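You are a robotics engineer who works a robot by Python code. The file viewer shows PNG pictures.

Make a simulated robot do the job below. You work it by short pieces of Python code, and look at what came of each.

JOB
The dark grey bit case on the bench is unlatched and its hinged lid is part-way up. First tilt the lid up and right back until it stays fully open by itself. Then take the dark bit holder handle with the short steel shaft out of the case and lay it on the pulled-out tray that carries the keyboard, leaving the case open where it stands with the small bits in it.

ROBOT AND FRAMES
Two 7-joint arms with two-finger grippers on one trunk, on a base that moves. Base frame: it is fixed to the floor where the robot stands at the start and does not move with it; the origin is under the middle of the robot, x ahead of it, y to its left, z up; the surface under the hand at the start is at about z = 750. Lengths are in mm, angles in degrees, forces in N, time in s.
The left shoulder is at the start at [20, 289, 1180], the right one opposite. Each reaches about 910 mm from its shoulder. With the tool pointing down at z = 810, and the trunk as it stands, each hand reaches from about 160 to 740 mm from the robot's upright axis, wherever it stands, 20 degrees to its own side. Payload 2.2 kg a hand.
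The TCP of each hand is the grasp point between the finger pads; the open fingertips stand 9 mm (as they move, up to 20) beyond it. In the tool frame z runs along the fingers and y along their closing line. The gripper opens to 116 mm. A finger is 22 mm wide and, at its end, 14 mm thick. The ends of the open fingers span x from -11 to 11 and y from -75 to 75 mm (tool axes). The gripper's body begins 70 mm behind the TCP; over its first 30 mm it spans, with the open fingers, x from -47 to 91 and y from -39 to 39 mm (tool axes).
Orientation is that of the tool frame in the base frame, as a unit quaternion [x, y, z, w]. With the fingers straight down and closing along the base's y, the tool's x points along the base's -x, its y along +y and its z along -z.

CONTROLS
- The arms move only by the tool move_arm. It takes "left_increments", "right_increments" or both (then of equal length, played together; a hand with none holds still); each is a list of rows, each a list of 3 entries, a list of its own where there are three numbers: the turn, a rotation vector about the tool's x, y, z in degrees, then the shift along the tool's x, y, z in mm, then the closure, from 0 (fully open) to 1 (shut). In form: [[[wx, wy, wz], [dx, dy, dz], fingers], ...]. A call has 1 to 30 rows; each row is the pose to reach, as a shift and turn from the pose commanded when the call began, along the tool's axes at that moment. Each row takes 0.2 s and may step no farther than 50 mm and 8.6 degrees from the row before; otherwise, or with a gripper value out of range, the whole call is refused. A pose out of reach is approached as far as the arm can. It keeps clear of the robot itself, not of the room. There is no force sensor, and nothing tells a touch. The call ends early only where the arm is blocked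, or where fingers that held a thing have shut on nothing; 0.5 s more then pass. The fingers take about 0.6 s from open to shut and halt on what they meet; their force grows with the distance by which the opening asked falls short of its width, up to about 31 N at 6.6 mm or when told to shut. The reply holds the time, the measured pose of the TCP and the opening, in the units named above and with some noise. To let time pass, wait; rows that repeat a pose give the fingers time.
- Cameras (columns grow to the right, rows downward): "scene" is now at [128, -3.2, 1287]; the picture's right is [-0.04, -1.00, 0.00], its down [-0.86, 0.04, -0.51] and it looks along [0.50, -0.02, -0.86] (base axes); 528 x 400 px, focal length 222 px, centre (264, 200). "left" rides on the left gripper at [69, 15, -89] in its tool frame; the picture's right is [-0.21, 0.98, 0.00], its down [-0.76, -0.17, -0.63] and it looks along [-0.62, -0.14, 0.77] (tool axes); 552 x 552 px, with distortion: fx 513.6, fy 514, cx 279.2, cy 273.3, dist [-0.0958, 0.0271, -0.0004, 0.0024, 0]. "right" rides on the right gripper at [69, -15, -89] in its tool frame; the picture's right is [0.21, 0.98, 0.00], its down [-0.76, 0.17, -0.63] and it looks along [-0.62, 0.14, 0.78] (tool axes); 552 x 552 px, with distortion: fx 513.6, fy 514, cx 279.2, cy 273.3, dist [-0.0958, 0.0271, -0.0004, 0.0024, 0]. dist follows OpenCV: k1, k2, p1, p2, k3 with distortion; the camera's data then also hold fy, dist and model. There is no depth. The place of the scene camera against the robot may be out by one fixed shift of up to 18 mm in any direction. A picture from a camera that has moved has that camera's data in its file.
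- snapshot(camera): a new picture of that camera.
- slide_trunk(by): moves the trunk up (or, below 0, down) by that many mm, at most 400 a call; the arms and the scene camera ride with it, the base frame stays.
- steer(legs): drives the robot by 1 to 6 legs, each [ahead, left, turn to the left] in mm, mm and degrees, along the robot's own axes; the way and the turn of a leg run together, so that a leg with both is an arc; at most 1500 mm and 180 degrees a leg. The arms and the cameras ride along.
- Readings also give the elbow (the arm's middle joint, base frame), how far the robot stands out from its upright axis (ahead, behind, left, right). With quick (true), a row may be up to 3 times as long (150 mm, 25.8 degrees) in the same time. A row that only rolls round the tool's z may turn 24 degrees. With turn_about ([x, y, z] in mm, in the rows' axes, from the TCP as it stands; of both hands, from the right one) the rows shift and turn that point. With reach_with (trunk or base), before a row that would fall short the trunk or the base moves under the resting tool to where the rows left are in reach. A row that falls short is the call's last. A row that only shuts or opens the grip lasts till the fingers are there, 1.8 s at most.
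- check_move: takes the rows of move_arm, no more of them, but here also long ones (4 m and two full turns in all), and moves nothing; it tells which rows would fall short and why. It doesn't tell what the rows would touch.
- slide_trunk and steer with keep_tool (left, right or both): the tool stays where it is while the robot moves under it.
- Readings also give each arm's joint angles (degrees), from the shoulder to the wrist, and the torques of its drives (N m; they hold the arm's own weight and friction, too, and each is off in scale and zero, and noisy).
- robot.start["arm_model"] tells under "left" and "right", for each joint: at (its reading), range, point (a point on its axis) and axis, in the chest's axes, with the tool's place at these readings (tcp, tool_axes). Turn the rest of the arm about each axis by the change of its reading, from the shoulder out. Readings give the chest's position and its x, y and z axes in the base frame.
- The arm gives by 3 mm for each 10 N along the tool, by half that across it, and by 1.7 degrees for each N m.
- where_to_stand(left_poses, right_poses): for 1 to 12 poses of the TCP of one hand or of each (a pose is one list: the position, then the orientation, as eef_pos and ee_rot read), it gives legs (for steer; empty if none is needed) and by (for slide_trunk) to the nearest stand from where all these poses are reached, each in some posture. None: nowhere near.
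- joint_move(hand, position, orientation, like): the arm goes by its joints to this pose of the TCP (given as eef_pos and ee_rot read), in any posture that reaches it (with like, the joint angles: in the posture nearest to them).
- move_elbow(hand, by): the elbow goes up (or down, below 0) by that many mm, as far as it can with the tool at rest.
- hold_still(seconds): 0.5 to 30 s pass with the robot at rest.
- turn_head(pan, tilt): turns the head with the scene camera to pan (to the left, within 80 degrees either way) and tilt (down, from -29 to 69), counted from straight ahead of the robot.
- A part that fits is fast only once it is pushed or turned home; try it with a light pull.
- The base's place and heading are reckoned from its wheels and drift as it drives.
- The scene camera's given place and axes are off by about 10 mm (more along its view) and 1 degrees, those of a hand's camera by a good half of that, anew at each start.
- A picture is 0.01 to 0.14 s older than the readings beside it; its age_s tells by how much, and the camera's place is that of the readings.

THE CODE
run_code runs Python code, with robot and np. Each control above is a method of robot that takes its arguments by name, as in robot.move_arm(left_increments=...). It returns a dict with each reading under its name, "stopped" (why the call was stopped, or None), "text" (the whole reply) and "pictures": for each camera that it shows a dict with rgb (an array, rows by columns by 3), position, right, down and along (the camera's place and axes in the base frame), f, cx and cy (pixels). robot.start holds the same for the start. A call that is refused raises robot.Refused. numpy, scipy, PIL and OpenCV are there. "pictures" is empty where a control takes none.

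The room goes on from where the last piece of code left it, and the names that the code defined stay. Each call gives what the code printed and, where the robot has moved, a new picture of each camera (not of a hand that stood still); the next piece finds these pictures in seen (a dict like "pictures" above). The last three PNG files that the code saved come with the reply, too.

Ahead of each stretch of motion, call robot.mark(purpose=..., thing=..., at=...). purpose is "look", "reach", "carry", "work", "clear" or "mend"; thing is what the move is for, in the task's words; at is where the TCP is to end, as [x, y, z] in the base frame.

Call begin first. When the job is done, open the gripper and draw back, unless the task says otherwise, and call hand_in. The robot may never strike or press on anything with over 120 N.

Request:
begin()

```text
The code runs in /workdir/runs/start0.
t: 0.0
left_eef_pos: [559.5, 238.2, 1085.3]
left_ee_rot: [0.0, 1.0, 0.0, 0.0]
left_finger_gap: 114.6
left_joint angles: [143.9, -3.3, 4.3, 87.4, 0.1, -56.2, 5.3]
left_joint torques: [20.44, 1.87, -2.4, -7.2, 0.06, -0.17, -0.05]
left_elbow: [258.9, 266.6, 1455.3]
right_eef_pos: [514.5, -181.7, 1093.0]
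right_ee_rot: [0.001, 1.0, 0.0, 0.0]
right_finger_gap: 114.5
right_joint angles: [149.7, -4.3, 12.4, 95.8, -3.3, -53.6, 14.8]
right_joint torques: [11.4, 1.78, -0.19, -10.33, 0.02, -0.02, -0.1]
right_elbow: [226.5, -254.8, 1475.3]
trunk travel left (down, up): [-324.0, 166.0]
robot x, y, heading: [1.9, -2.3, -0.1]
stands out: [608.0, 274.0, 349.0, 350.0]
chest position: [4.6, -0.7, 1179.7]
chest axes: [[1.0, 0.0, -0.0044], [0.0, 1.0, -0.0002], [0.0044, 0.0002, 1.0]]
head pan, tilt: [-2.4, 59.4]
at 0 s; pictures: scene, right, left
```

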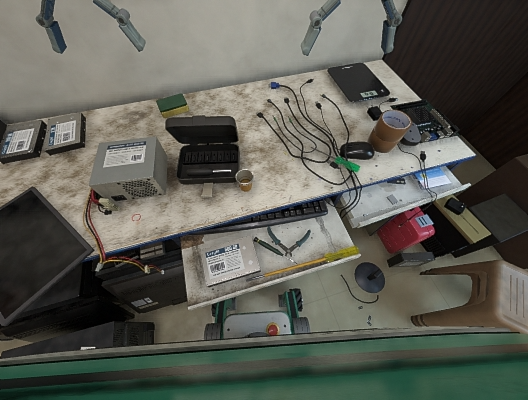

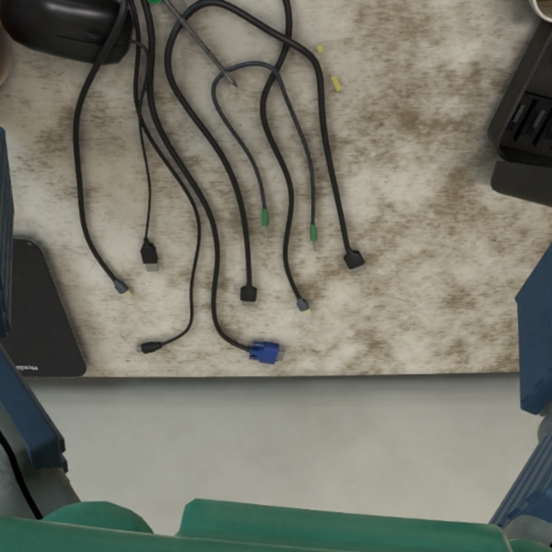

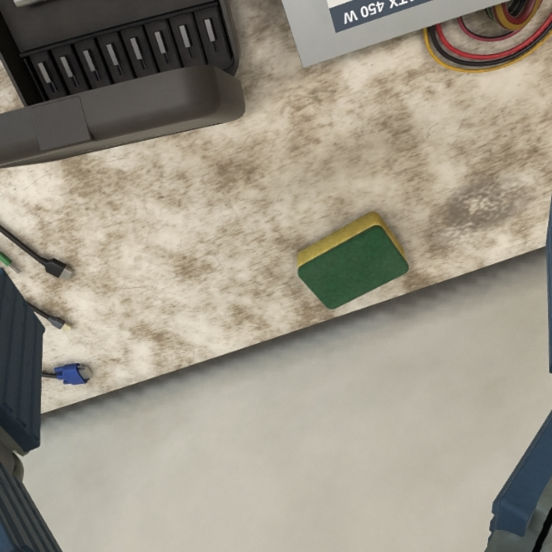

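```python
import cv2, json
from PIL import Image
S=robot.start
print(S.keys())
for k,p in S['pictures'].items():
    print(k,{a:(b if a!='rgb' else b.shape) for a,b in p.items()})
print(S['arm_model'])
def save(img,name,box=None,sc=3):
    if box: img=img[box[1]:box[3],box[0]:box[2]]
    img=cv2.resize(np.ascontiguousarray(img),None,fx=sc,fy=sc,interpolation=cv2.INTER_CUBIC)
    Image.fromarray(img).save(name)
save(S['pictures']['scene']['rgb'],'a.png',(140,90,290,215),7)
save(S['pictures']['scene']['rgb'],'b.png',(160,180,380,330),5)
save(S['pictures']['left']['rgb'],'c.png',(0,0,300,200),4)
```

```text
dict_keys(['stopped', 'text', 't', 'left_eef_pos', 'left_ee_rot', 'left_finger_gap', 'left_joint angles', 'left_joint torques', 'left_elbow', 'right_eef_pos', 'right_ee_rot', 'right_finger_gap', 'right_joint angles', 'right_joint torques', 'right_elbow', 'trunk travel left (down, up)', 'robot x, y, heading', 'stands out', 'chest position', 'chest axes', 'head pan, tilt', 'pictures', 'arm_model'])
scene {'position': array([ 128. ,   -3.2, 1287. ]), 'right': array([-4.150e-02, -9.991e-01,  4.000e-04]), 'down': array([-0.8623,  0.0356, -0.5051]), 'along': array([ 0.5047, -0.0213, -0.8631]), 'f': 221.9, 'cx': 264.0, 'cy': 200.0, 'age_s': 0.031, 'rgb': (400, 528, 3)}
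right {'position': array([ 446.3, -197.1, 1182.5]), 'right': array([-2.129e-01,  9.771e-01,  1.000e-04]), 'down': array([0.7581, 0.1652, 0.6308]), 'along': array([ 0.6163,  0.1344, -0.7759]), 'f': 513.6, 'cx': 279.2, 'cy': 273.3, 'fy': 514.0, 'dist': array([-0.0958,  0.0271, -0.0004,  0.0024,  0.    ]), 'model': 'radial', 'age_s': 0.041, 'rgb': (552, 552, 3)}
left {'position': array([ 490.7,  252.6, 1172.9]), 'right': array([2.144e-01, 9.767e-01, 4.000e-04]), 'down': array([ 0.7567, -0.1664,  0.6323]), 'along': array([ 0.6176, -0.1352, -0.7747]), 'f': 513.6, 'cx': 279.2, 'cy': 273.3, 'fy': 514.0, 'dist': array([-0.0958,  0.0271, -0.0004,  0.0024,  0.    ]), 'model': 'radial', 'age_s': 0.041, 'rgb': (552, 552, 3)}
{'left': {'at': [143.87, -3.26, 4.3, 87.37, 0.09, -56.18, 5.34], 'range': [[-66.0, 170.0], [-23.0, 147.0], [-147.0, 147.0], [2.0, 144.0], [-164.0, 164.0], [-115.0, 115.0], [-172.0, 172.0]], 'point': [[14.9, 215.3, 1.2], [14.9, 288.3, 1.2], [78.8, 282.1, 89.5], [253.1, 265.2, 277.2], [359.6, 255.2, 244.2], [549.5, 237.6, 118.4], [550.0, 237.6, 63.4]], 'axis': [[0.0, -1.0, -0.0002], [-0.8102, -0.0001, 0.5861], [-0.5852, 0.0571, -0.8089], [0.0939, 0.9956, 0.0023], [-0.8314, 0.0772, 0.5502], [-0.0931, -0.9957, -0.001], [-0.0076, -0.0003, 1.0]], 'slides': [False, False, False, False, False, False, False], 'tcp': [551.1, 237.6, -89.2], 'tool_axes': [[-1.0, 0.0, -0.0076], [0.0, 1.0, 0.0003], [0.0076, 0.0003, -1.0]]}, 'right': {'at': [149.69, -4.29, 12.43, 95.76, -3.31, -53.61, 14.83], 'range': [[-66.0, 170.0], [-23.0, 147.0], [-147.0, 147.0], [2.0, 144.0], [-164.0, 164.0], [-115.0, 115.0], [-172.0, 172.0]], 'point': [[14.9, -215.9, 1.0], [14.9, -288.9, 1.0], [69.4, -280.7, 95.3], [222.8, -255.0, 299.5], [325.2, -229.9, 261.6], [504.0, -182.8, 127.5], [504.5, -182.8, 72.5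]], 'axis': [[0.0, -1.0, -0.0002], [0.8655, 0.0001, -0.5009], [0.4995, 0.0745, 0.8631], [-0.2228, 0.9738, 0.0448], [0.7828, 0.2062, -0.5871], [0.256, -0.9667, 0.0019], [0.0079, 0.0001, -1.0]], 'slides': [False, False, False, False, False, False, False], 'tcp': [505.7, -182.7, -80.1], 'tool_axes': [[-1.0, 0.0, -0.0079], [0.0, 1.0, 0.0001], [0.0079, 0.0001, -1.0]]}}
at 0 s; pictures: a.png, b.png, c.png
```

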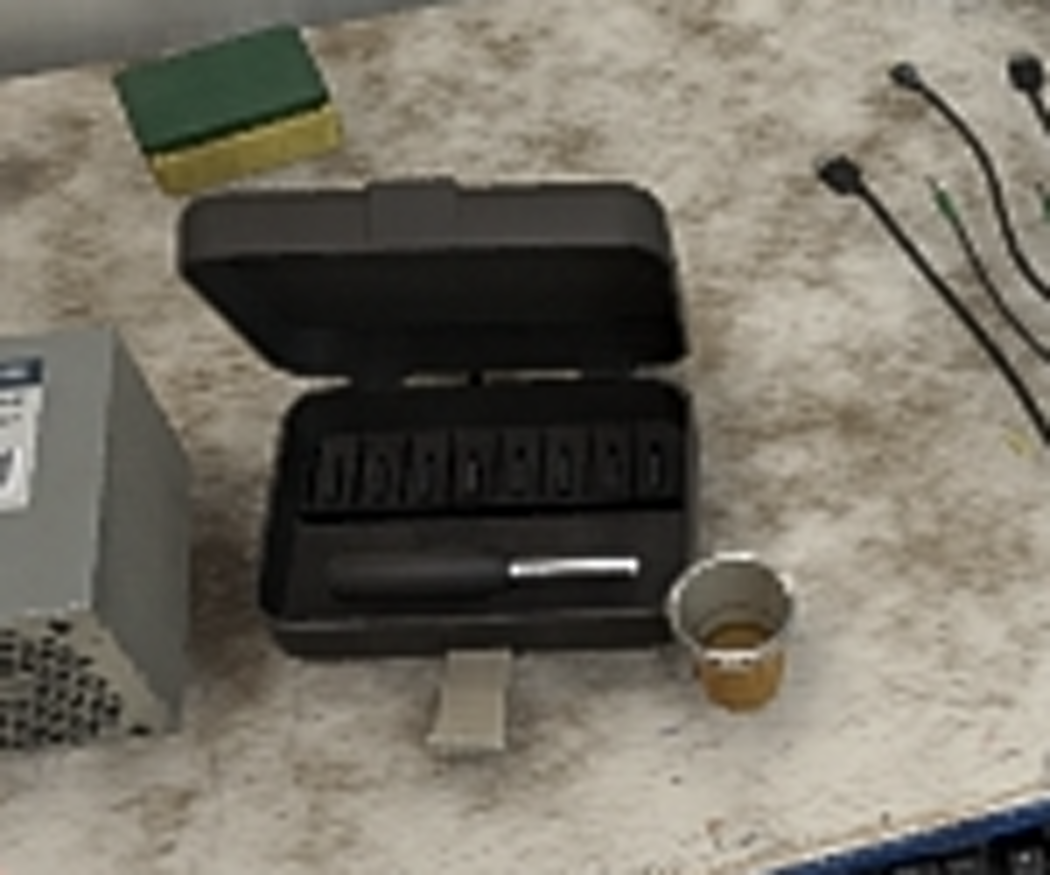

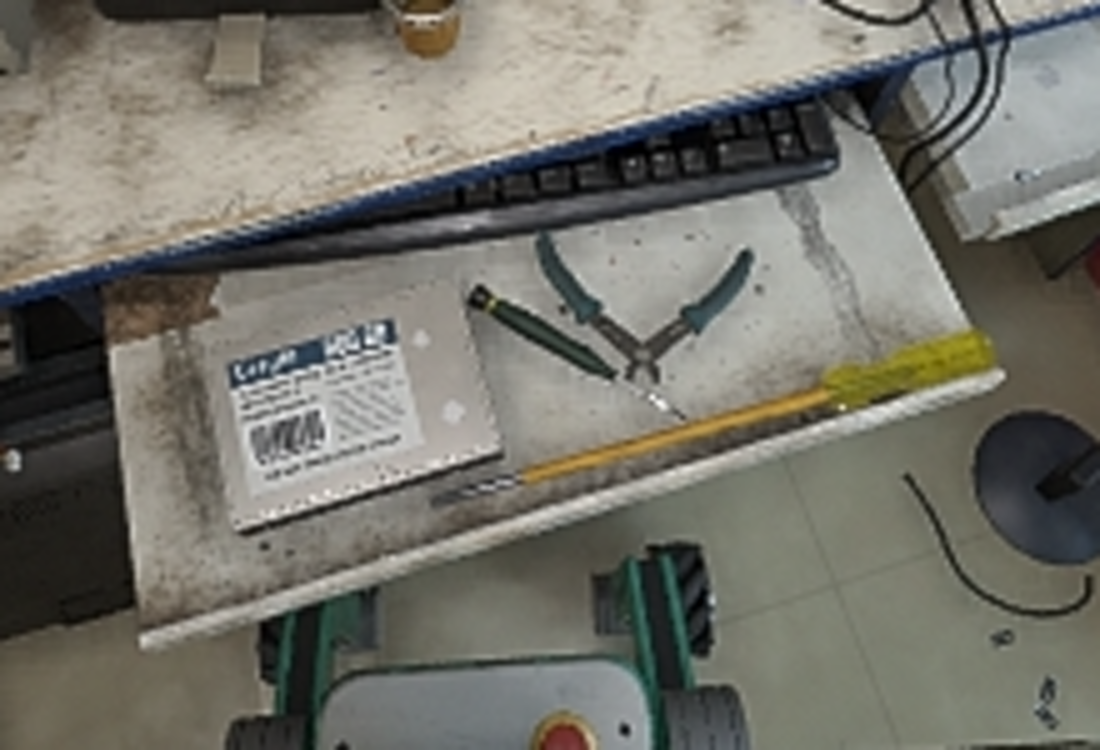

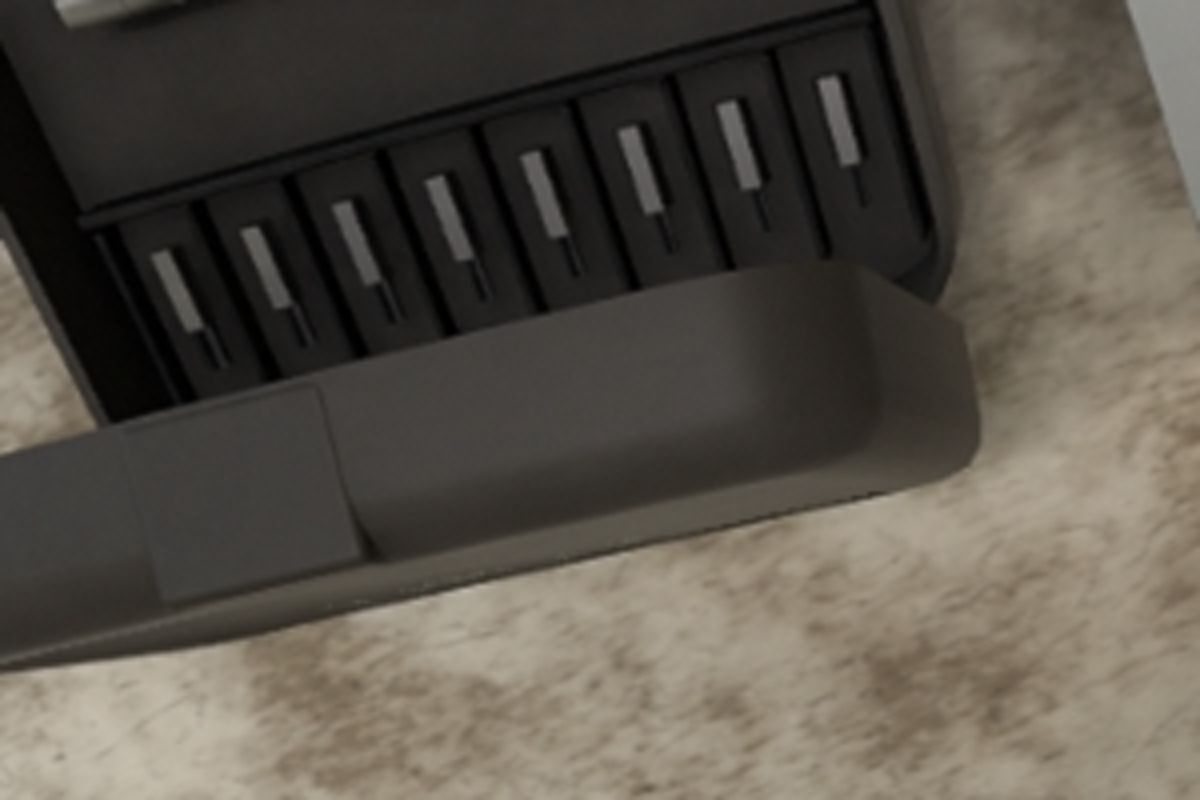

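```python
from scipy.spatial.transform import Rotation as Rot
def ray(p,uv):
    uv=np.array(uv,float)
    if 'dist' in p:
        K=np.array([[p['f'],0,p['cx']],[0,p['fy'],p['cy']],[0,0,1]])
        x,y=cv2.undistortPoints(uv.reshape(1,1,2),K,np.array(p['dist'])).ravel()
    else:
        x=(uv[0]-p['cx'])/p['f'];y=(uv[1]-p['cy'])/p['f']
    d=np.array(p['right'])*x+np.array(p['down'])*y+np.array(p['along'])
    return np.array(p['position'],float),d/np.linalg.norm(d)
def onz(p,uv,z):
    o,d=ray(p,uv);return o+d*(z-o[2])/d[2]
def proj(p,P):
    P=np.atleast_2d(np.array(P,float))-np.array(p['position'])
    c=np.stack([P@p['right'],P@p['down'],P@p['along']],1)
    if 'dist' in p:
        K=np.array([[p['f'],0,p['cx']],[0,p['fy'],p['cy']],[0,0,1]])
        return cv2.projectPoints(c,np.zeros(3),np.zeros(3),K,np.array(p['dist']))[0].reshape(-1,2)
    return np.stack([p['cx']+p['f']*c[:,0]/c[:,2],p['cy']+p['f']*c[:,1]/c[:,2]],1)
def tri(*obs):
    A=np.zeros((3,3));b=np.zeros(3);R=[]
    for p,uv in obs:
        o,d=ray(p,uv);M=np.eye(3)-np.outer(d,d);A+=M;b+=M@o;R.append((o,M))
    X=np.linalg.solve(A,b)
    return X.round(1),[round(float(np.linalg.norm(M@(X-o))),1) for o,M in R]
P0=S['pictures'];sc=P0['scene'];L=P0['left'];R=P0['right']
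a=lambda u,v:(140+(u+.5)/7-.5,90+(v+.5)/7-.5)
b=lambda u,v:(160+(u+.5)/5-.5,180+(v+.5)/5-.5)
c=lambda u,v:((u+.5)/4-.5,(v+.5)/4-.5)
print('sponge',tri((sc,a(297,27)),(L,(331,309))),tri((sc,a(113,77)),(L,(409,268))),tri((sc,a(148,153)),(L,(379,224))),tri((sc,a(330,100)),(L,(298,267))))
print('tab',tri((sc,a(367,185)),(L,c(365,555))),tri((sc,a(453,179)),(L,c(165,603))),tri((sc,a(370,243)),(L,c(318,388))),tri((sc,a(458,240)),(L,c(122,432))))
print('shaft end',tri((sc,a(640,566)),(L,c(60,10))))
print('vga',tri((L,(70,374)),(R,(265,352))),tri((sc,(274.5,85.5)),(R,(265,352))),tri((sc,(274.5,85.5)),(L,(70,374))))
print('hdmi',tri((L,(56,268)),(R,(354,260))),tri((sc,a(838,175)),(R,(354,260))))
for n,uv in dict(fl=(262,615),fr=(690,610),bl=(290,390),br=(690,385)).items():
    print(n,onz(sc,a(*uv),780))
for n,uv in dict(hl=(330,578),hr=(510,570),se=(640,566)).items():
    print(n,onz(sc,a(*uv),768))
save(P0['left']['rgb'],'a.png',None,2)
g=lambda im,gm=0.5:(255*(im/255.)**gm).astype(np.uint8)
save(g(P0['right']['rgb']),'b.png',(430,0,552,240),4)
save(g(sc['rgb']),'c.png',(140,90,290,215),7)
```

```text
sponge (array([799.3, 232.5, 843.6]), [2.7, 2.7]) (array([758.7, 303. , 851.1]), [5.7, 5.7]) (array([719.2, 284.2, 840.9]), [5.1, 5.1]) (array([751.4, 212.4, 839.1]), [2.1, 2.1])
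tab (array([569.3, 144.2, 940.6]), [4.7, 4.7]) (array([569.7, 116.2, 940.9]), [3.8, 3.8]) (array([551.2, 143.3, 931.6]), [4.6, 4.6]) (array([551.6, 115.3, 930.5]), [3.4, 3.4])
shaft end (array([513.9,  68.2, 802.4]), [5.2, 5.2])
vga (array([ 918.8, -113.2,  756.4]), [6.1, 6.1]) (array([947.7, -94.1, 745.2]), [22.9, 22.9]) (array([873. , -70.9, 811.1]), [2.1, 2.1])
hdmi (array([759.5, -48.7, 753.9]), [5.9, 5.9]) (array([773.7, -29.1, 750.8]), [22.2, 22.2])
fl [508.10894175 225.8549142  780.        ]
fr [503.5043726   53.99045799 780.        ]
bl [630.974947   232.64380272 780.        ]
br [626.71240602  56.12060809 780.        ]
hl [535.11674154 205.87705661 768.        ]
hr [536.22937276 131.07558778 768.        ]
se [536.09682384  76.71103729 768.        ]
at 0 s; pictures: a.png, b.png, c.png
```

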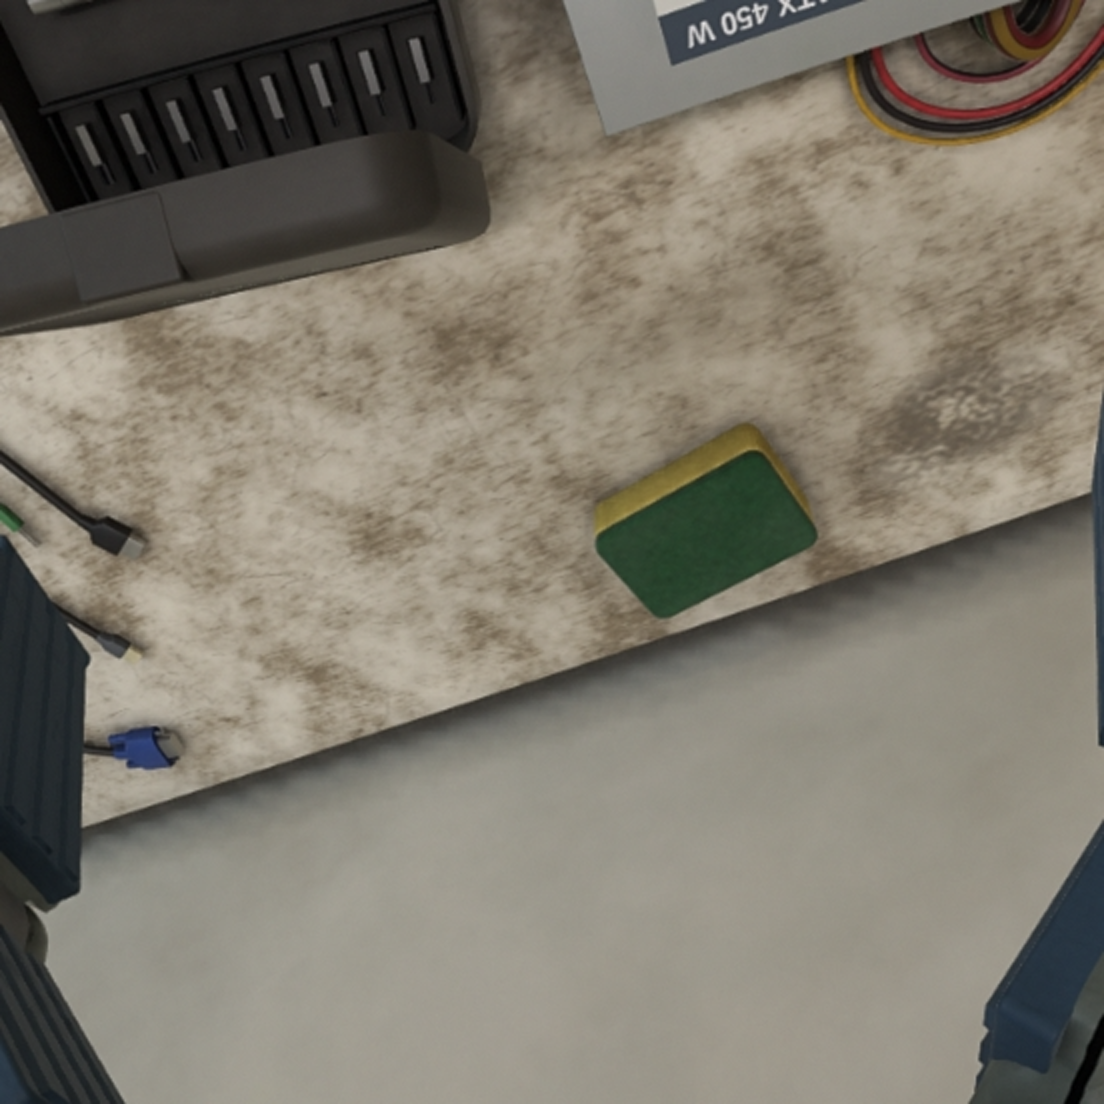

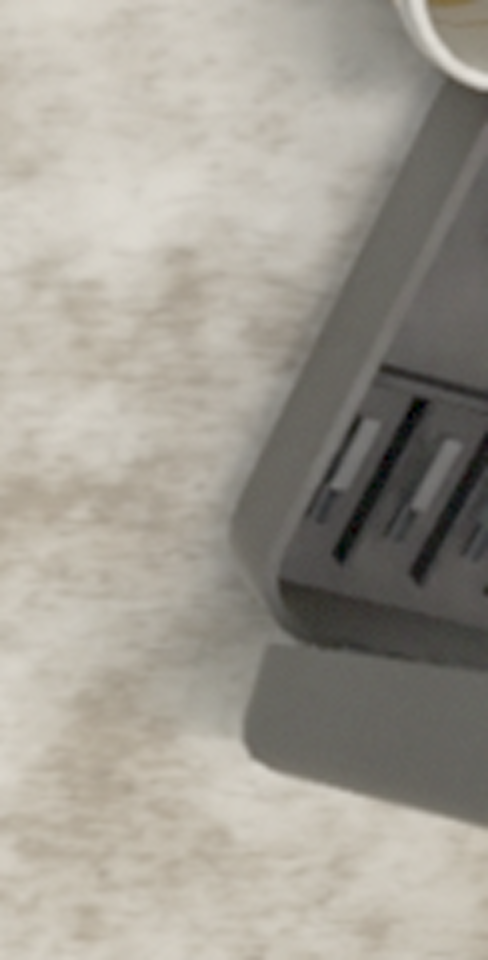

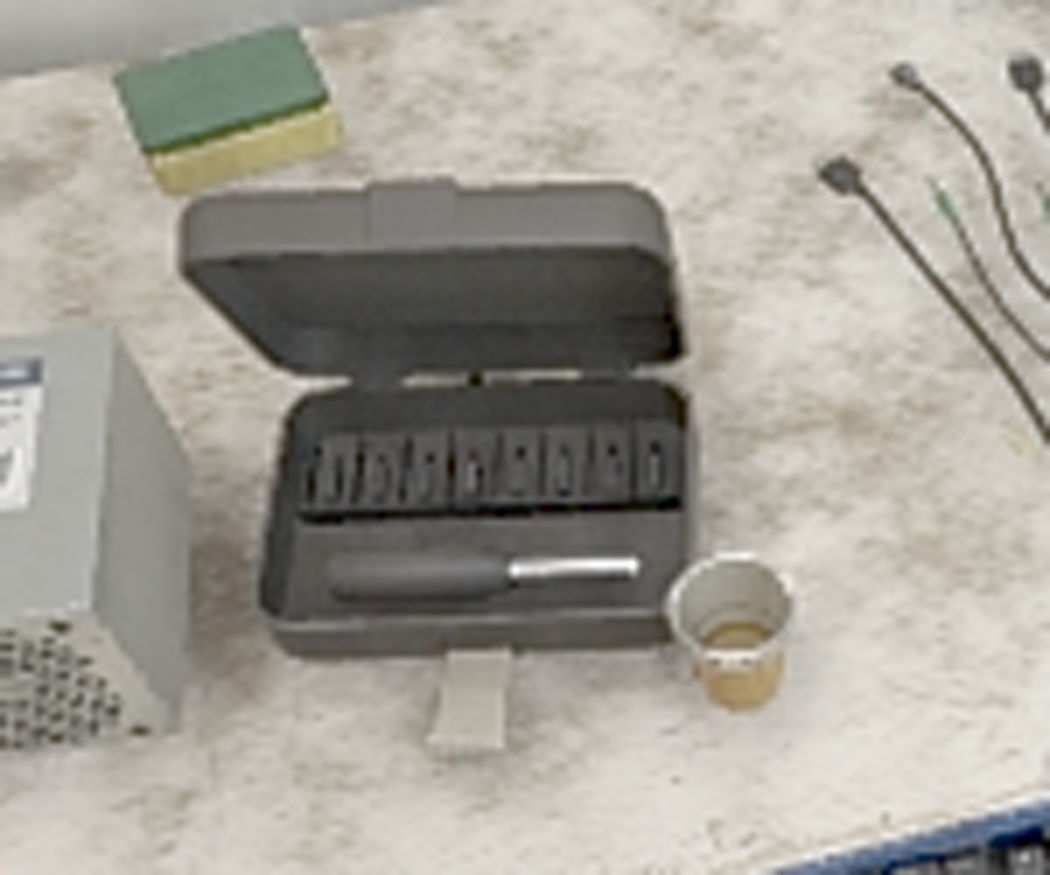

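```python
def avg(cam,n=6):
    ps=[robot.snapshot(camera=cam)['pictures'][cam] for _ in range(n)]
    p=dict(ps[-1]);p['rgb']=np.mean([q['rgb'].astype(float) for q in ps],0).round().astype(np.uint8)
    for k in ['position','right','down','along']: p[k]=np.mean([q[k] for q in ps],0)
    return p
sc=avg('scene');L=avg('left');R=avg('right')
for p in (sc,L,R): print(p['position'],p['along'])
def ortho(p,z,x0,x1,y0,y1,res=1.0):
    xs=np.arange(x1,x0,-res);ys=np.arange(y1,y0,-res)
    X,Y=np.meshgrid(xs,ys,indexing='ij')
    Pw=np.stack([X.ravel(),Y.ravel(),np.full(X.size,z)],1)
    uv=proj(p,Pw)
    c_=(Pw-p['position']);r_=np.hypot(c_@p['right'],c_@p['down'])/(c_@p['along'])
    if 'dist' in p: uv[(r_>1)|(r_<0)]=-100
    uv=uv.reshape(X.shape+(2,)).astype(np.float32)
    return cv2.remap(p['rgb'],uv[...,0],uv[...,1],cv2.INTER_CUBIC)
for n,p in zip('abc',(sc,L,R)):
    Image.fromarray(ortho(p,750,400,1050,-500,600)).save(n+'.png')
```

```text
[ 128.    -3.2 1287. ] [ 0.5047 -0.0213 -0.8631]
[ 490.7  252.6 1172.9] [ 0.6176 -0.1352 -0.7747]
[ 446.3 -197.1 1182.5] [ 0.6163  0.1344 -0.7759]
at 0 s; pictures: a.png, b.png, c.png
```

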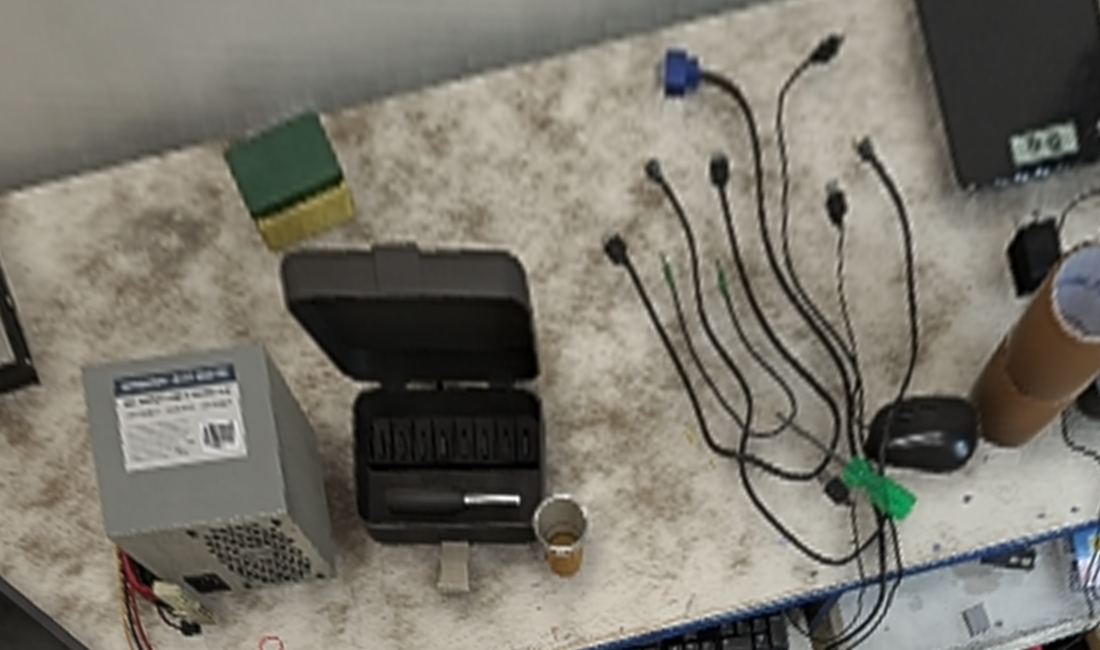

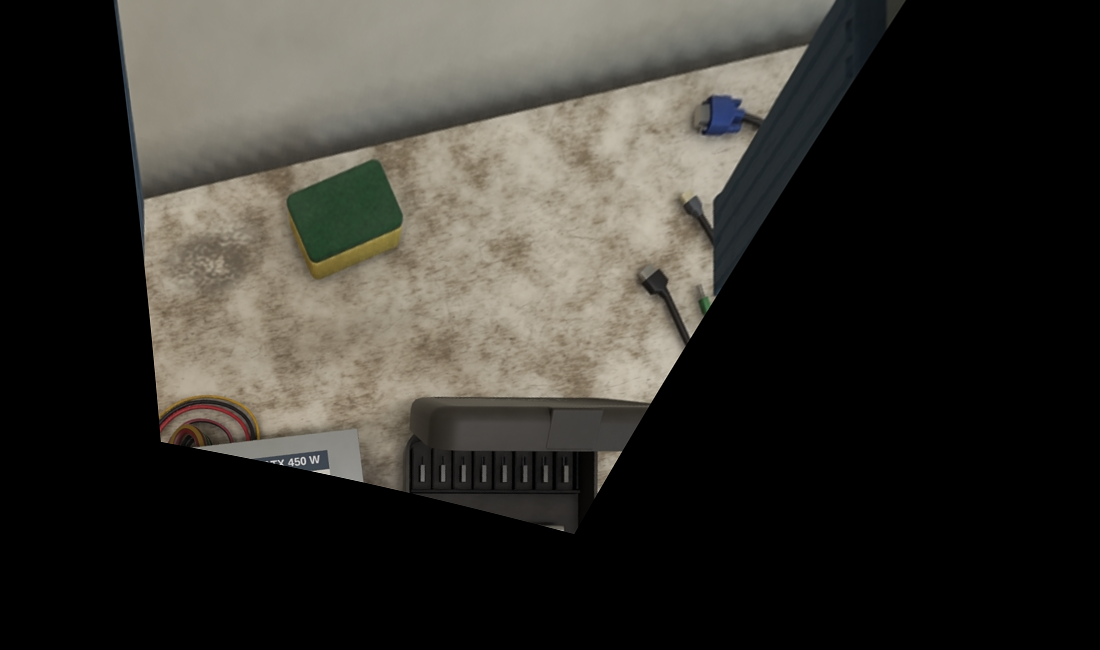

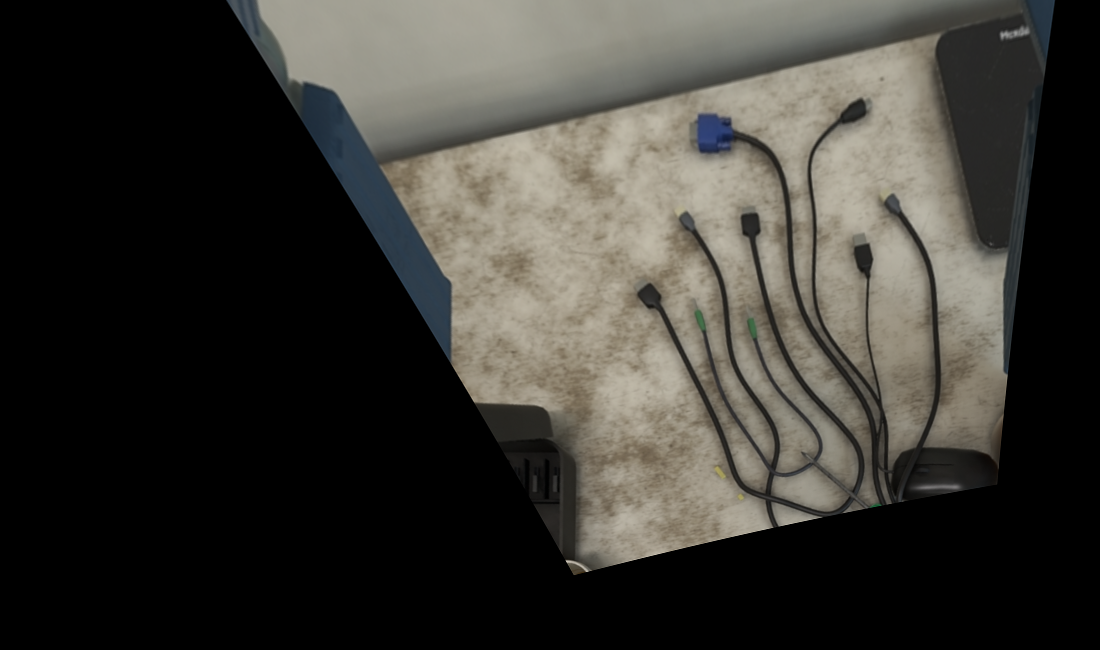

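```python
from scipy.optimize import least_squares
def gray(im,s=1.5):
    gq=cv2.cvtColor(im,cv2.COLOR_RGB2GRAY).astype(np.float32)
    return cv2.GaussianBlur(gq,(0,0),s)
def match(pa,pb,pts,z=750,box=(400,1050,-500,600),guess=(0,0),h=28,sr=30,thr=0.7,s=2):
    A=gray(ortho(pa,z,*box),s);B=gray(ortho(pb,z,*box),s);out=[]
    for (u,v) in pts:
        T=A[v-h:v+h+1,u-h:u+h+1]
        u2,v2=u+guess[0],v+guess[1]
        if min(u2,v2)-h-sr<0: continue
        W=B[v2-h-sr:v2+h+sr+1,u2-h-sr:u2+h+sr+1]
        if T.shape!=(2*h+1,)*2 or W.shape!=(2*(h+sr)+1,)*2 or T.min()<1: continue
        m=cv2.matchTemplate(W,T,cv2.TM_CCOEFF_NORMED);_,mx,_,(i,j)=cv2.minMaxLoc(m)
        if mx<thr or i in(0,2*sr) or j in (0,2*sr): continue
        di=(m[j,i-1]-m[j,i+1])/(2*(m[j,i-1]-2*mx+m[j,i+1]));dj=(m[j-1,i]-m[j+1,i])/(2*(m[j-1,i]-2*mx+m[j+1,i]))
        ub,vb=u2+i-sr+di,v2+j-sr+dj
        Pa=[box[1]-v,box[3]-u,z];Pb=[box[1]-vb,box[3]-ub,z]
        out.append((proj(pa,Pa)[0],proj(pb,Pb)[0],(u,v,round(ub-u,1),round(vb-v,1),round(mx,2))))
    return out
mLS=match(L,sc,[(200,250),(240,240),(200,300),(240,300),(200,350),(250,350),(450,180),(500,170),(550,160),(600,150),(650,130),(450,230),(500,230),(550,220),(600,210),(650,200),(600,280),(600,340),(640,260)],guess=(-40,-30))
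mRS=match(R,sc,[(u,v) for u in range(480,900,50) for v in range(160,500,50) if not(u<620 and v>260)],guess=(-35,-45))
mLR=match(L,R,[(u,v) for u in range(480,680,40) for v in range(160,370,40) if not (u>620 and v>300)],guess=(0,15))
for m in (mLS,mRS,mLR): print([x[2] for x in m],'\n')
save(sc['rgb'],'a.png',(20,0,170,70),7)
save(sc['rgb'],'b.png',(280,0,430,70),7)
```

```text
[(200, 250, np.float32(-46.4), np.float32(-26.1), 0.97), (240, 240, np.float32(-45.7), np.float32(-26.7), 0.97), (200, 300, np.float32(-44.7), np.float32(-23.7), 0.96), (240, 300, np.float32(-44.0), np.float32(-25.1), 0.98), (200, 350, np.float32(-44.2), np.float32(-23.5), 0.86), (250, 350, np.float32(-43.3), np.float32(-28.0), 0.72), (450, 180, np.float32(-41.8), np.float32(-32.1), 0.95), (500, 170, np.float32(-41.4), np.float32(-32.5), 0.98), (550, 160, np.float32(-39.5), np.float32(-34.0), 0.98), (600, 150, np.float32(-39.5), np.float32(-34.7), 0.97), (650, 130, np.float32(-38.3), np.float32(-37.0), 0.95), (450, 230, np.float32(-41.2), np.float32(-29.5), 0.95), (500, 230, np.float32(-39.9), np.float32(-30.0), 0.97), (550, 220, np.float32(-39.5), np.float32(-31.4), 0.93), (600, 210, np.float32(-37.7), np.float32(-32.3), 0.92), (650, 200, np.float32(-35.0), np.float32(-32.4), 0.88), (600, 280, np.float32(-36.2), np.float32(-28.9), 0.93), (600, 340, np.float32(-34.8), np.float32(-26.6), 0.96), (640, 260, np.float32(-38.2), np.float32(-33.2), 0.93)] 

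[(480, 160, np.float32(-47.6), np.float32(-55.0), 0.94), (480, 210, np.float32(-44.6), np.float32(-48.9), 0.96), (480, 260, np.float32(-43.0), np.float32(-45.8), 0.87), (530, 160, np.float32(-45.0), np.float32(-56.3), 0.91), (530, 210, np.float32(-42.7), np.float32(-49.5), 0.95), (530, 260, np.float32(-41.4), np.float32(-45.6), 0.98), (580, 160, np.float32(-41.8), np.float32(-52.9), 0.95), (580, 210, np.float32(-40.1), np.float32(-49.6), 0.92), (580, 260, np.float32(-38.5), np.float32(-46.0), 0.88), (630, 160, np.float32(-39.2), np.float32(-54.1), 0.95), (630, 210, np.float32(-38.4), np.float32(-49.6), 0.95), (630, 260, np.float32(-34.2), np.float32(-46.6), 0.97), (630, 310, np.float32(-33.3), np.float32(-46.2), 0.97), (630, 360, np.float32(-34.6), np.float32(-39.7), 0.97), (630, 410, np.float32(-32.8), np.float32(-36.7), 0.97), (630, 460, np.float32(-31.6), np.float32(-34.4), 0.97), (680, 160, np.float32(-32.3), np.float32(-57.9), 0.96), (680, 210, np.float32(-34.1), np.float32(-52.3), 0.96), (680, 260, np.float32(-32.7), np.float32(-49.4), 0.92), (680, 310, np.float32(-32.7), np.float32(-46.3), 0.95), (680, 360, np.float32(-29.9), np.float32(-40.2), 0.97), (680, 410, np.float32(-28.8), np.float32(-38.4), 0.97), (680, 460, np.float32(-30.4), np.float32(-35.0), 0.96), (730, 160, np.float32(-33.5), np.float32(-59.8), 0.96), (730, 210, np.float32(-30.4), np.float32(-53.2), 0.97), (730, 260, np.float32(-31.0), np.float32(-48.3), 0.92), (730, 310, np.float32(-31.1), np.float32(-46.5), 0.85), (730, 360, np.float32(-29.9), np.float32(-43.0), 0.94), (730, 410, np.float32(-28.8), np.float32(-40.3), 0.95), (730, 460, np.float32(-27.9), np.float32(-38.1), 0.95), (780, 160, np.float32(-30.8), np.float32(-58.1), 0.93), (780, 210, np.float32(-30.6), np.float32(-53.4), 0.94), (780, 260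, np.float32(-30.1), np.float32(-49.6), 0.94), (780, 310, np.float32(-28.1), np.float32(-44.0), 0.94), (780, 360, np.float32(-28.0), np.float32(-42.9), 0.96), (780, 410, np.float32(-27.8), np.float32(-41.3), 0.94), (780, 460, np.float32(-26.3), np.float32(-37.8), 0.92), (830, 160, np.float32(-30.2), np.float32(-57.3), 0.92), (830, 210, np.float32(-29.3), np.float32(-49.9), 0.97), (830, 260, np.float32(-28.4), np.float32(-50.4), 0.91), (830, 310, np.float32(-27.8), np.float32(-45.2), 0.97), (830, 360, np.float32(-26.0), np.float32(-42.1), 0.96), (830, 410, np.float32(-26.2), np.float32(-40.8), 0.95), (830, 460, np.float32(-24.0), np.float32(-39.6), 0.9), (880, 210, np.float32(-26.8), np.float32(-55.9), 0.94), (880, 260, np.float32(-27.3), np.float32(-51.7), 0.97), (880, 310, np.float32(-26.4), np.float32(-47.8), 0.92), (880, 360, np.float32(-25.9), np.float32(-42.8), 0.96), (880, 410, np.float32(-25.1), np.float32(-40.0), 0.93), (880, 460, np.float32(-24.5), np.float32(-40.4), 0.93)] 

[(480, 160, np.float32(4.0), np.float32(18.1), 0.99), (480, 200, np.float32(3.5), np.float32(16.8), 0.99), (480, 240, np.float32(3.0), np.float32(15.7), 0.99), (480, 280, np.float32(2.8), np.float32(14.9), 0.99), (480, 320, np.float32(2.5), np.float32(13.7), 1.0), (520, 160, np.float32(3.0), np.float32(18.0), 0.99), (520, 200, np.float32(2.5), np.float32(16.8), 0.98), (520, 240, np.float32(2.4), np.float32(15.6), 1.0), (520, 280, np.float32(2.1), np.float32(14.6), 1.0), (520, 320, np.float32(1.7), np.float32(13.6), 0.99), (520, 360, np.float32(1.3), np.float32(12.5), 0.98), (560, 160, np.float32(1.8), np.float32(17.8), 1.0), (560, 200, np.float32(1.8), np.float32(16.7), 0.98), (560, 240, np.float32(1.4), np.float32(15.4), 0.97), (560, 280, np.float32(1.0), np.float32(14.3), 0.99), (560, 320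, np.float32(0.9), np.float32(13.5), 0.98), (560, 360, np.float32(0.6), np.float32(12.9), 0.99), (600, 160, np.float32(1.2), np.float32(17.6), 1.0), (600, 200, np.float32(0.8), np.float32(16.4), 0.99), (600, 240, np.float32(0.5), np.float32(15.6), 0.99), (600, 280, np.float32(0.4), np.float32(14.5), 0.99), (600, 320, np.float32(0.2), np.float32(13.6), 0.99), (600, 360, np.float32(0.1), np.float32(12.8), 1.0), (640, 160, np.float32(0.6), np.float32(17.5), 0.98), (640, 200, np.float32(-0.1), np.float32(16.3), 0.99), (640, 240, np.float32(-0.2), np.float32(14.8), 0.99), (640, 280, np.float32(-4.2), np.float32(13.0), 0.96)]
at 0 s; pictures: a.png, b.png
```

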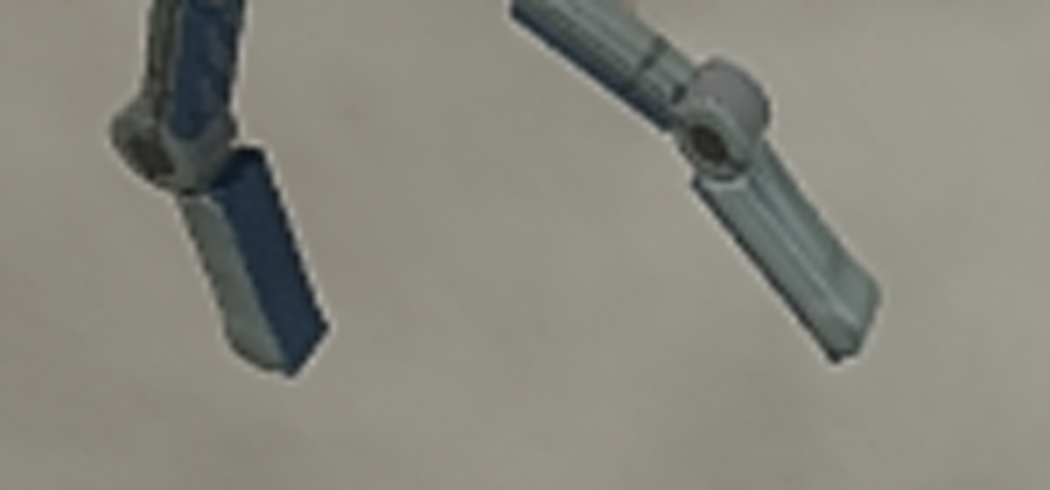

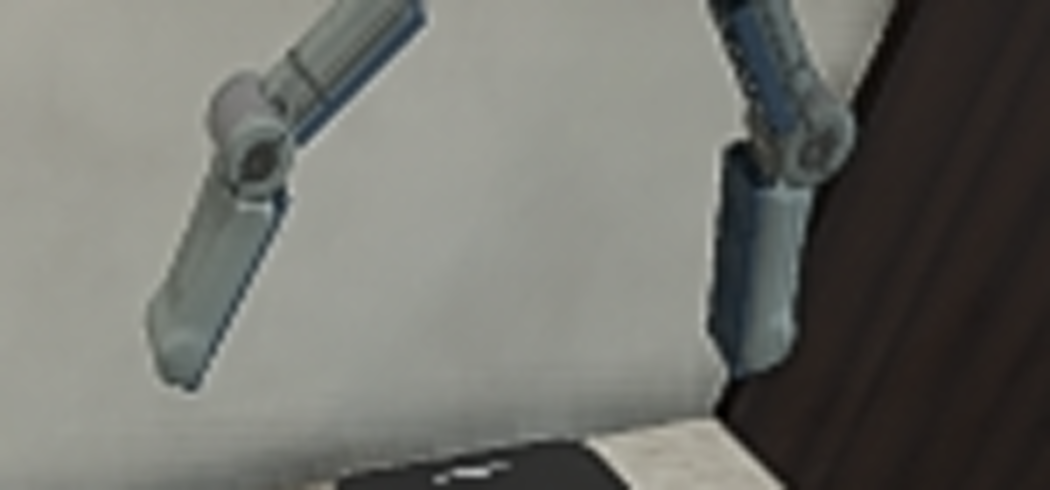

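```python
def corr(p,x):
    # x: rot (deg) and shift in camera axes
    Rm=np.stack([p['right'],p['down'],p['along']],1)
    u_,_,vt=np.linalg.svd(Rm);Rm=u_@vt
    R2=Rm@Rot.from_rotvec(np.radians(x[:3])).as_matrix()
    q=dict(p);q['position']=p['position']+Rm@x[3:6];q['right'],q['down'],q['along']=R2.T
    return q
cr=lambda u,v,x0,y0,s:(x0+(u+.5)/s-.5,y0+(v+.5)/s-.5)
lp=np.array(S['left_eef_pos']);rp=np.array(S['right_eef_pos'])
fing=[(lp+[-11,57.3,-9],cr(292,378,20,0,7)),(lp+[11,57.3,-9],cr(329,327,20,0,7)),(lp+[-11,-57.3,-9],cr(836,364,20,0,7)),
(rp+[-11,57.3,-9],cr(195,391,280,0,7)),(rp+[-11,-57.3,-9],cr(730,380,280,0,7)),(rp+[11,-57.3,-9],cr(708,328,280,0,7))]
for P,uv in fing: print(proj(sc,P)[0]-uv)
for nm,p,e in (('L',L,lp),('R',R,rp)):
    print(nm,[proj(p,e+[sx*11,sy*57.3,-9])[0].round() for sx in(-1,1) for sy in (-1,1)])
extra=[(a(297,27),(331,309)),(a(113,77),(409,268)),(a(148,153),(379,224)),(a(330,100),(298,267)),(a(367,185),c(365,555)),(a(453,179),c(165,603)),(a(370,243),c(318,388)),(a(458,240),c(122,432))]
def res(x):
    s_,l_,r_=corr(sc,x[0:6]),corr(L,x[6:12]),corr(R,x[12:18]);z=x[18];out=[]
    for m,pa,pb,w in((mLS,l_,s_,1.5),(mRS,r_,s_,2.5),(mLR,l_,r_,0.7)):
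        for ua,ub,_ in m: out+=list((onz(pa,ua,z)-onz(pb,ub,z))[:2]/w)
    for P,uv in fing: out+=list((proj(s_,P)[0]-uv)/0.8)
    for ua,ub in extra:
        o1,d1=ray(s_,ua);o2,d2=ray(l_,ub);n=np.cross(d1,d2);out.append((o2-o1)@n/np.linalg.norm(n)/2)
    out+=list(x[0:3]/0.8)+list(x[3:6]/11)+list(x[6:9]/.45)+list(x[9:12]/3.5)+list(x[12:15]/.45)+list(x[15:18]/3.5)+[(z-750)/10]
    return np.array(out)
x0=np.zeros(19);x0[18]=750
sol=least_squares(res,x0,loss='soft_l1',diff_step=None);X=sol.x;print(X.round(2),sol.cost)
print(np.sqrt(np.diag(np.linalg.inv(sol.jac.T@sol.jac))).round(2))
scc,Lc,Rc=corr(sc,X[:6]),corr(L,X[6:12]),corr(R,X[12:18])
for P,uv in fing: print(proj(scc,P)[0]-uv)
for ua,ub in extra: print(tri((scc,ua),(Lc,ub)))
print('shaft end',tri((scc,a(640,566)),(Lc,c(60,10))))
```

```text
[21.88006865  5.901428  ]
[21.12087794  6.54447211]
[10.41617599  6.46028969]
[20.26260749  8.29621457]
[12.12777613  8.31887019]
[10.89075759  8.71249177]
L [array([ 39., 251.]), array([539., 156.]), array([ 80., 316.]), array([530., 240.])]
R [array([ 30., 152.]), array([524., 245.]), array([ 37., 235.]), array([483., 311.])]
[-9.7000e-01  6.3000e-01  8.1000e-01  1.7090e+01  1.0000e-01  5.8700e+00
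  2.3000e-01 -3.1000e-01  8.0000e-02 -9.7000e-01  1.0000e-01  2.1000e-01
 -4.4000e-01  3.5000e-01  1.4000e-01  3.0200e+00  6.2000e+00  1.4200e+00
  7.6276e+02] 48.210630525152546
[0.24 0.3  0.23 3.88 1.83 1.74 0.28 0.32 0.19 2.7  1.83 2.35 0.24 0.32
 0.18 2.62 2.36 2.43 4.18]
[ 0.50558896 -0.31956552]
[0.12783282 0.03259305]
[-8.02961938 -0.29181819]
[6.78541073 0.34715727]
[-0.03760542 -0.16311517]
[-1.1307702  0.0991078]
(array([853.9, 223.6, 785.7]), [0.1, 0.1])
(array([812.2, 304.8, 791.3]), [0.0, 0.0])
(array([759.3, 281.4, 788. ]), [1.1, 1.1])
(array([792.6, 200.5, 787.6]), [1.5, 1.5])
(array([580.1, 125.8, 913.7]), [0.6, 0.6])
(array([579.4,  95.9, 915.5]), [0.6, 0.6])
(array([559.7, 125.4, 905.8]), [0.1, 0.1])
(array([559. ,  95.5, 905.8]), [0.5, 0.5])
shaft end (array([516.1,  48.4, 775.7]), [0.6, 0.6])
at 0 s; pictures: none, as the robot has not moved
```

```python
def res(x):
    s_,l_,r_=corr(sc,x[0:6]),corr(L,x[6:12]),corr(R,x[12:18]);z=x[18];hg=x[19];out=[]
    for m,pa,pb,w in((mLS,l_,s_,1.5),(mRS,r_,s_,2.5),(mLR,l_,r_,0.7)):
        for ua,ub,_ in m: out+=list((onz(pa,ua,z)-onz(pb,ub,z))[:2]/w)
    fg=[(lp+[-11,hg,-9],cr(292,378,20,0,7)),(lp+[11,hg,-9],cr(329,327,20,0,7)),(lp+[-11,-hg,-9],cr(836,364,20,0,7)),
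(rp+[-11,hg,-9],cr(195,391,280,0,7)),(rp+[-11,-hg,-9],cr(730,380,280,0,7)),(rp+[11,-hg,-9],cr(708,328,280,0,7))]
    for P,uv in fg: out+=list((proj(s_,P)[0]-uv)/1.0)
    for ua,ub in extra:
        o1,d1=ray(s_,ua);o2,d2=ray(l_,ub);n=np.cross(d1,d2);out.append((o2-o1)@n/np.linalg.norm(n)/2)
    out+=list(x[0:3]/0.8)+list(x[3:6]/11)+list(x[6:9]/.45)+list(x[9:12]/3.5)+list(x[12:15]/.45)+list(x[15:18]/3.5)+[(z-750)/7]
    return np.array(out)
x0=np.r_[X,62]
sol=least_squares(res,x0,loss='soft_l1');X=sol.x;np.set_printoptions(suppress=True,precision=2);print(X.round(2),sol.cost)
scc,Lc,Rc=corr(sc,X[:6]),corr(L,X[6:12]),corr(R,X[12:18])
for ua,ub in extra: print(tri((scc,ua),(Lc,ub)))
print('shaft end',tri((scc,a(640,566)),(Lc,c(60,10))))
for nm,p,e in (('L',Lc,lp),('R',Rc,rp)):
    print(nm,[proj(p,e+[sx*11,sy*X[19],-9])[0].round() for sx in(-1,1) for sy in (-1,1)])
rr=lambda u,v:cr(u,v,430,0,4)
print('bit1',tri((Lc,c(163,252)),(Rc,rr(371,421))),tri((Lc,c(196,332)),(Rc,rr(338,490))))
print('bit2',tri((Lc,c(251,227)),(Rc,rr(453,440))),tri((Lc,c(283,309)),(Rc,rr(419,510))))
save(g(sc['rgb']),'a.png',(140,90,290,215),7)
save(g(L['rgb']),'b.png',(0,0,300,200),4)
save(g(sc['rgb'],.8),'c.png',(160,180,380,330),5)
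```

```text
[ -0.92   0.71   0.82  17.33   6.85  -3.93   0.09  -0.13   0.09   3.02
  -1.12  -3.07  -0.55   0.21   0.1   -0.43   4.78  -2.65 754.63  65.31] 32.37062536022802
(array([862.4, 228.9, 778.3]), [0.0, 0.0])
(array([819.5, 312.2, 784.1]), [0.0, 0.0])
(array([765. , 288. , 780.9]), [1.1, 1.1])
(array([799.2, 205.2, 780.5]), [1.4, 1.4])
(array([580.7, 128.7, 910.3]), [0.8, 0.8])
(array([580. ,  98.1, 911.9]), [0.7, 0.7])
(array([559.9, 128.2, 902.1]), [0.2, 0.2])
(array([559.2,  97.7, 901.9]), [0.3, 0.3])
shaft end (array([516. ,  49.3, 768. ]), [0.8, 0.8])
L [array([  6., 263.]), array([557., 158.]), array([ 49., 324.]), array([547., 240.])]
R [array([ -2., 122.]), array([546., 227.]), array([  9., 206.]), array([505., 291.])]
bit1 (array([562.9,  44.3, 763.6]), [0.0, 0.0]) (array([578.8,  44.1, 765. ]), [0.2, 0.2])
bit2 (array([562.6,  64.2, 763.9]), [0.2, 0.2]) (array([578.7,  64. , 765.5]), [0.3, 0.3])
at 0 s; pictures: a.png, b.png, c.png
```

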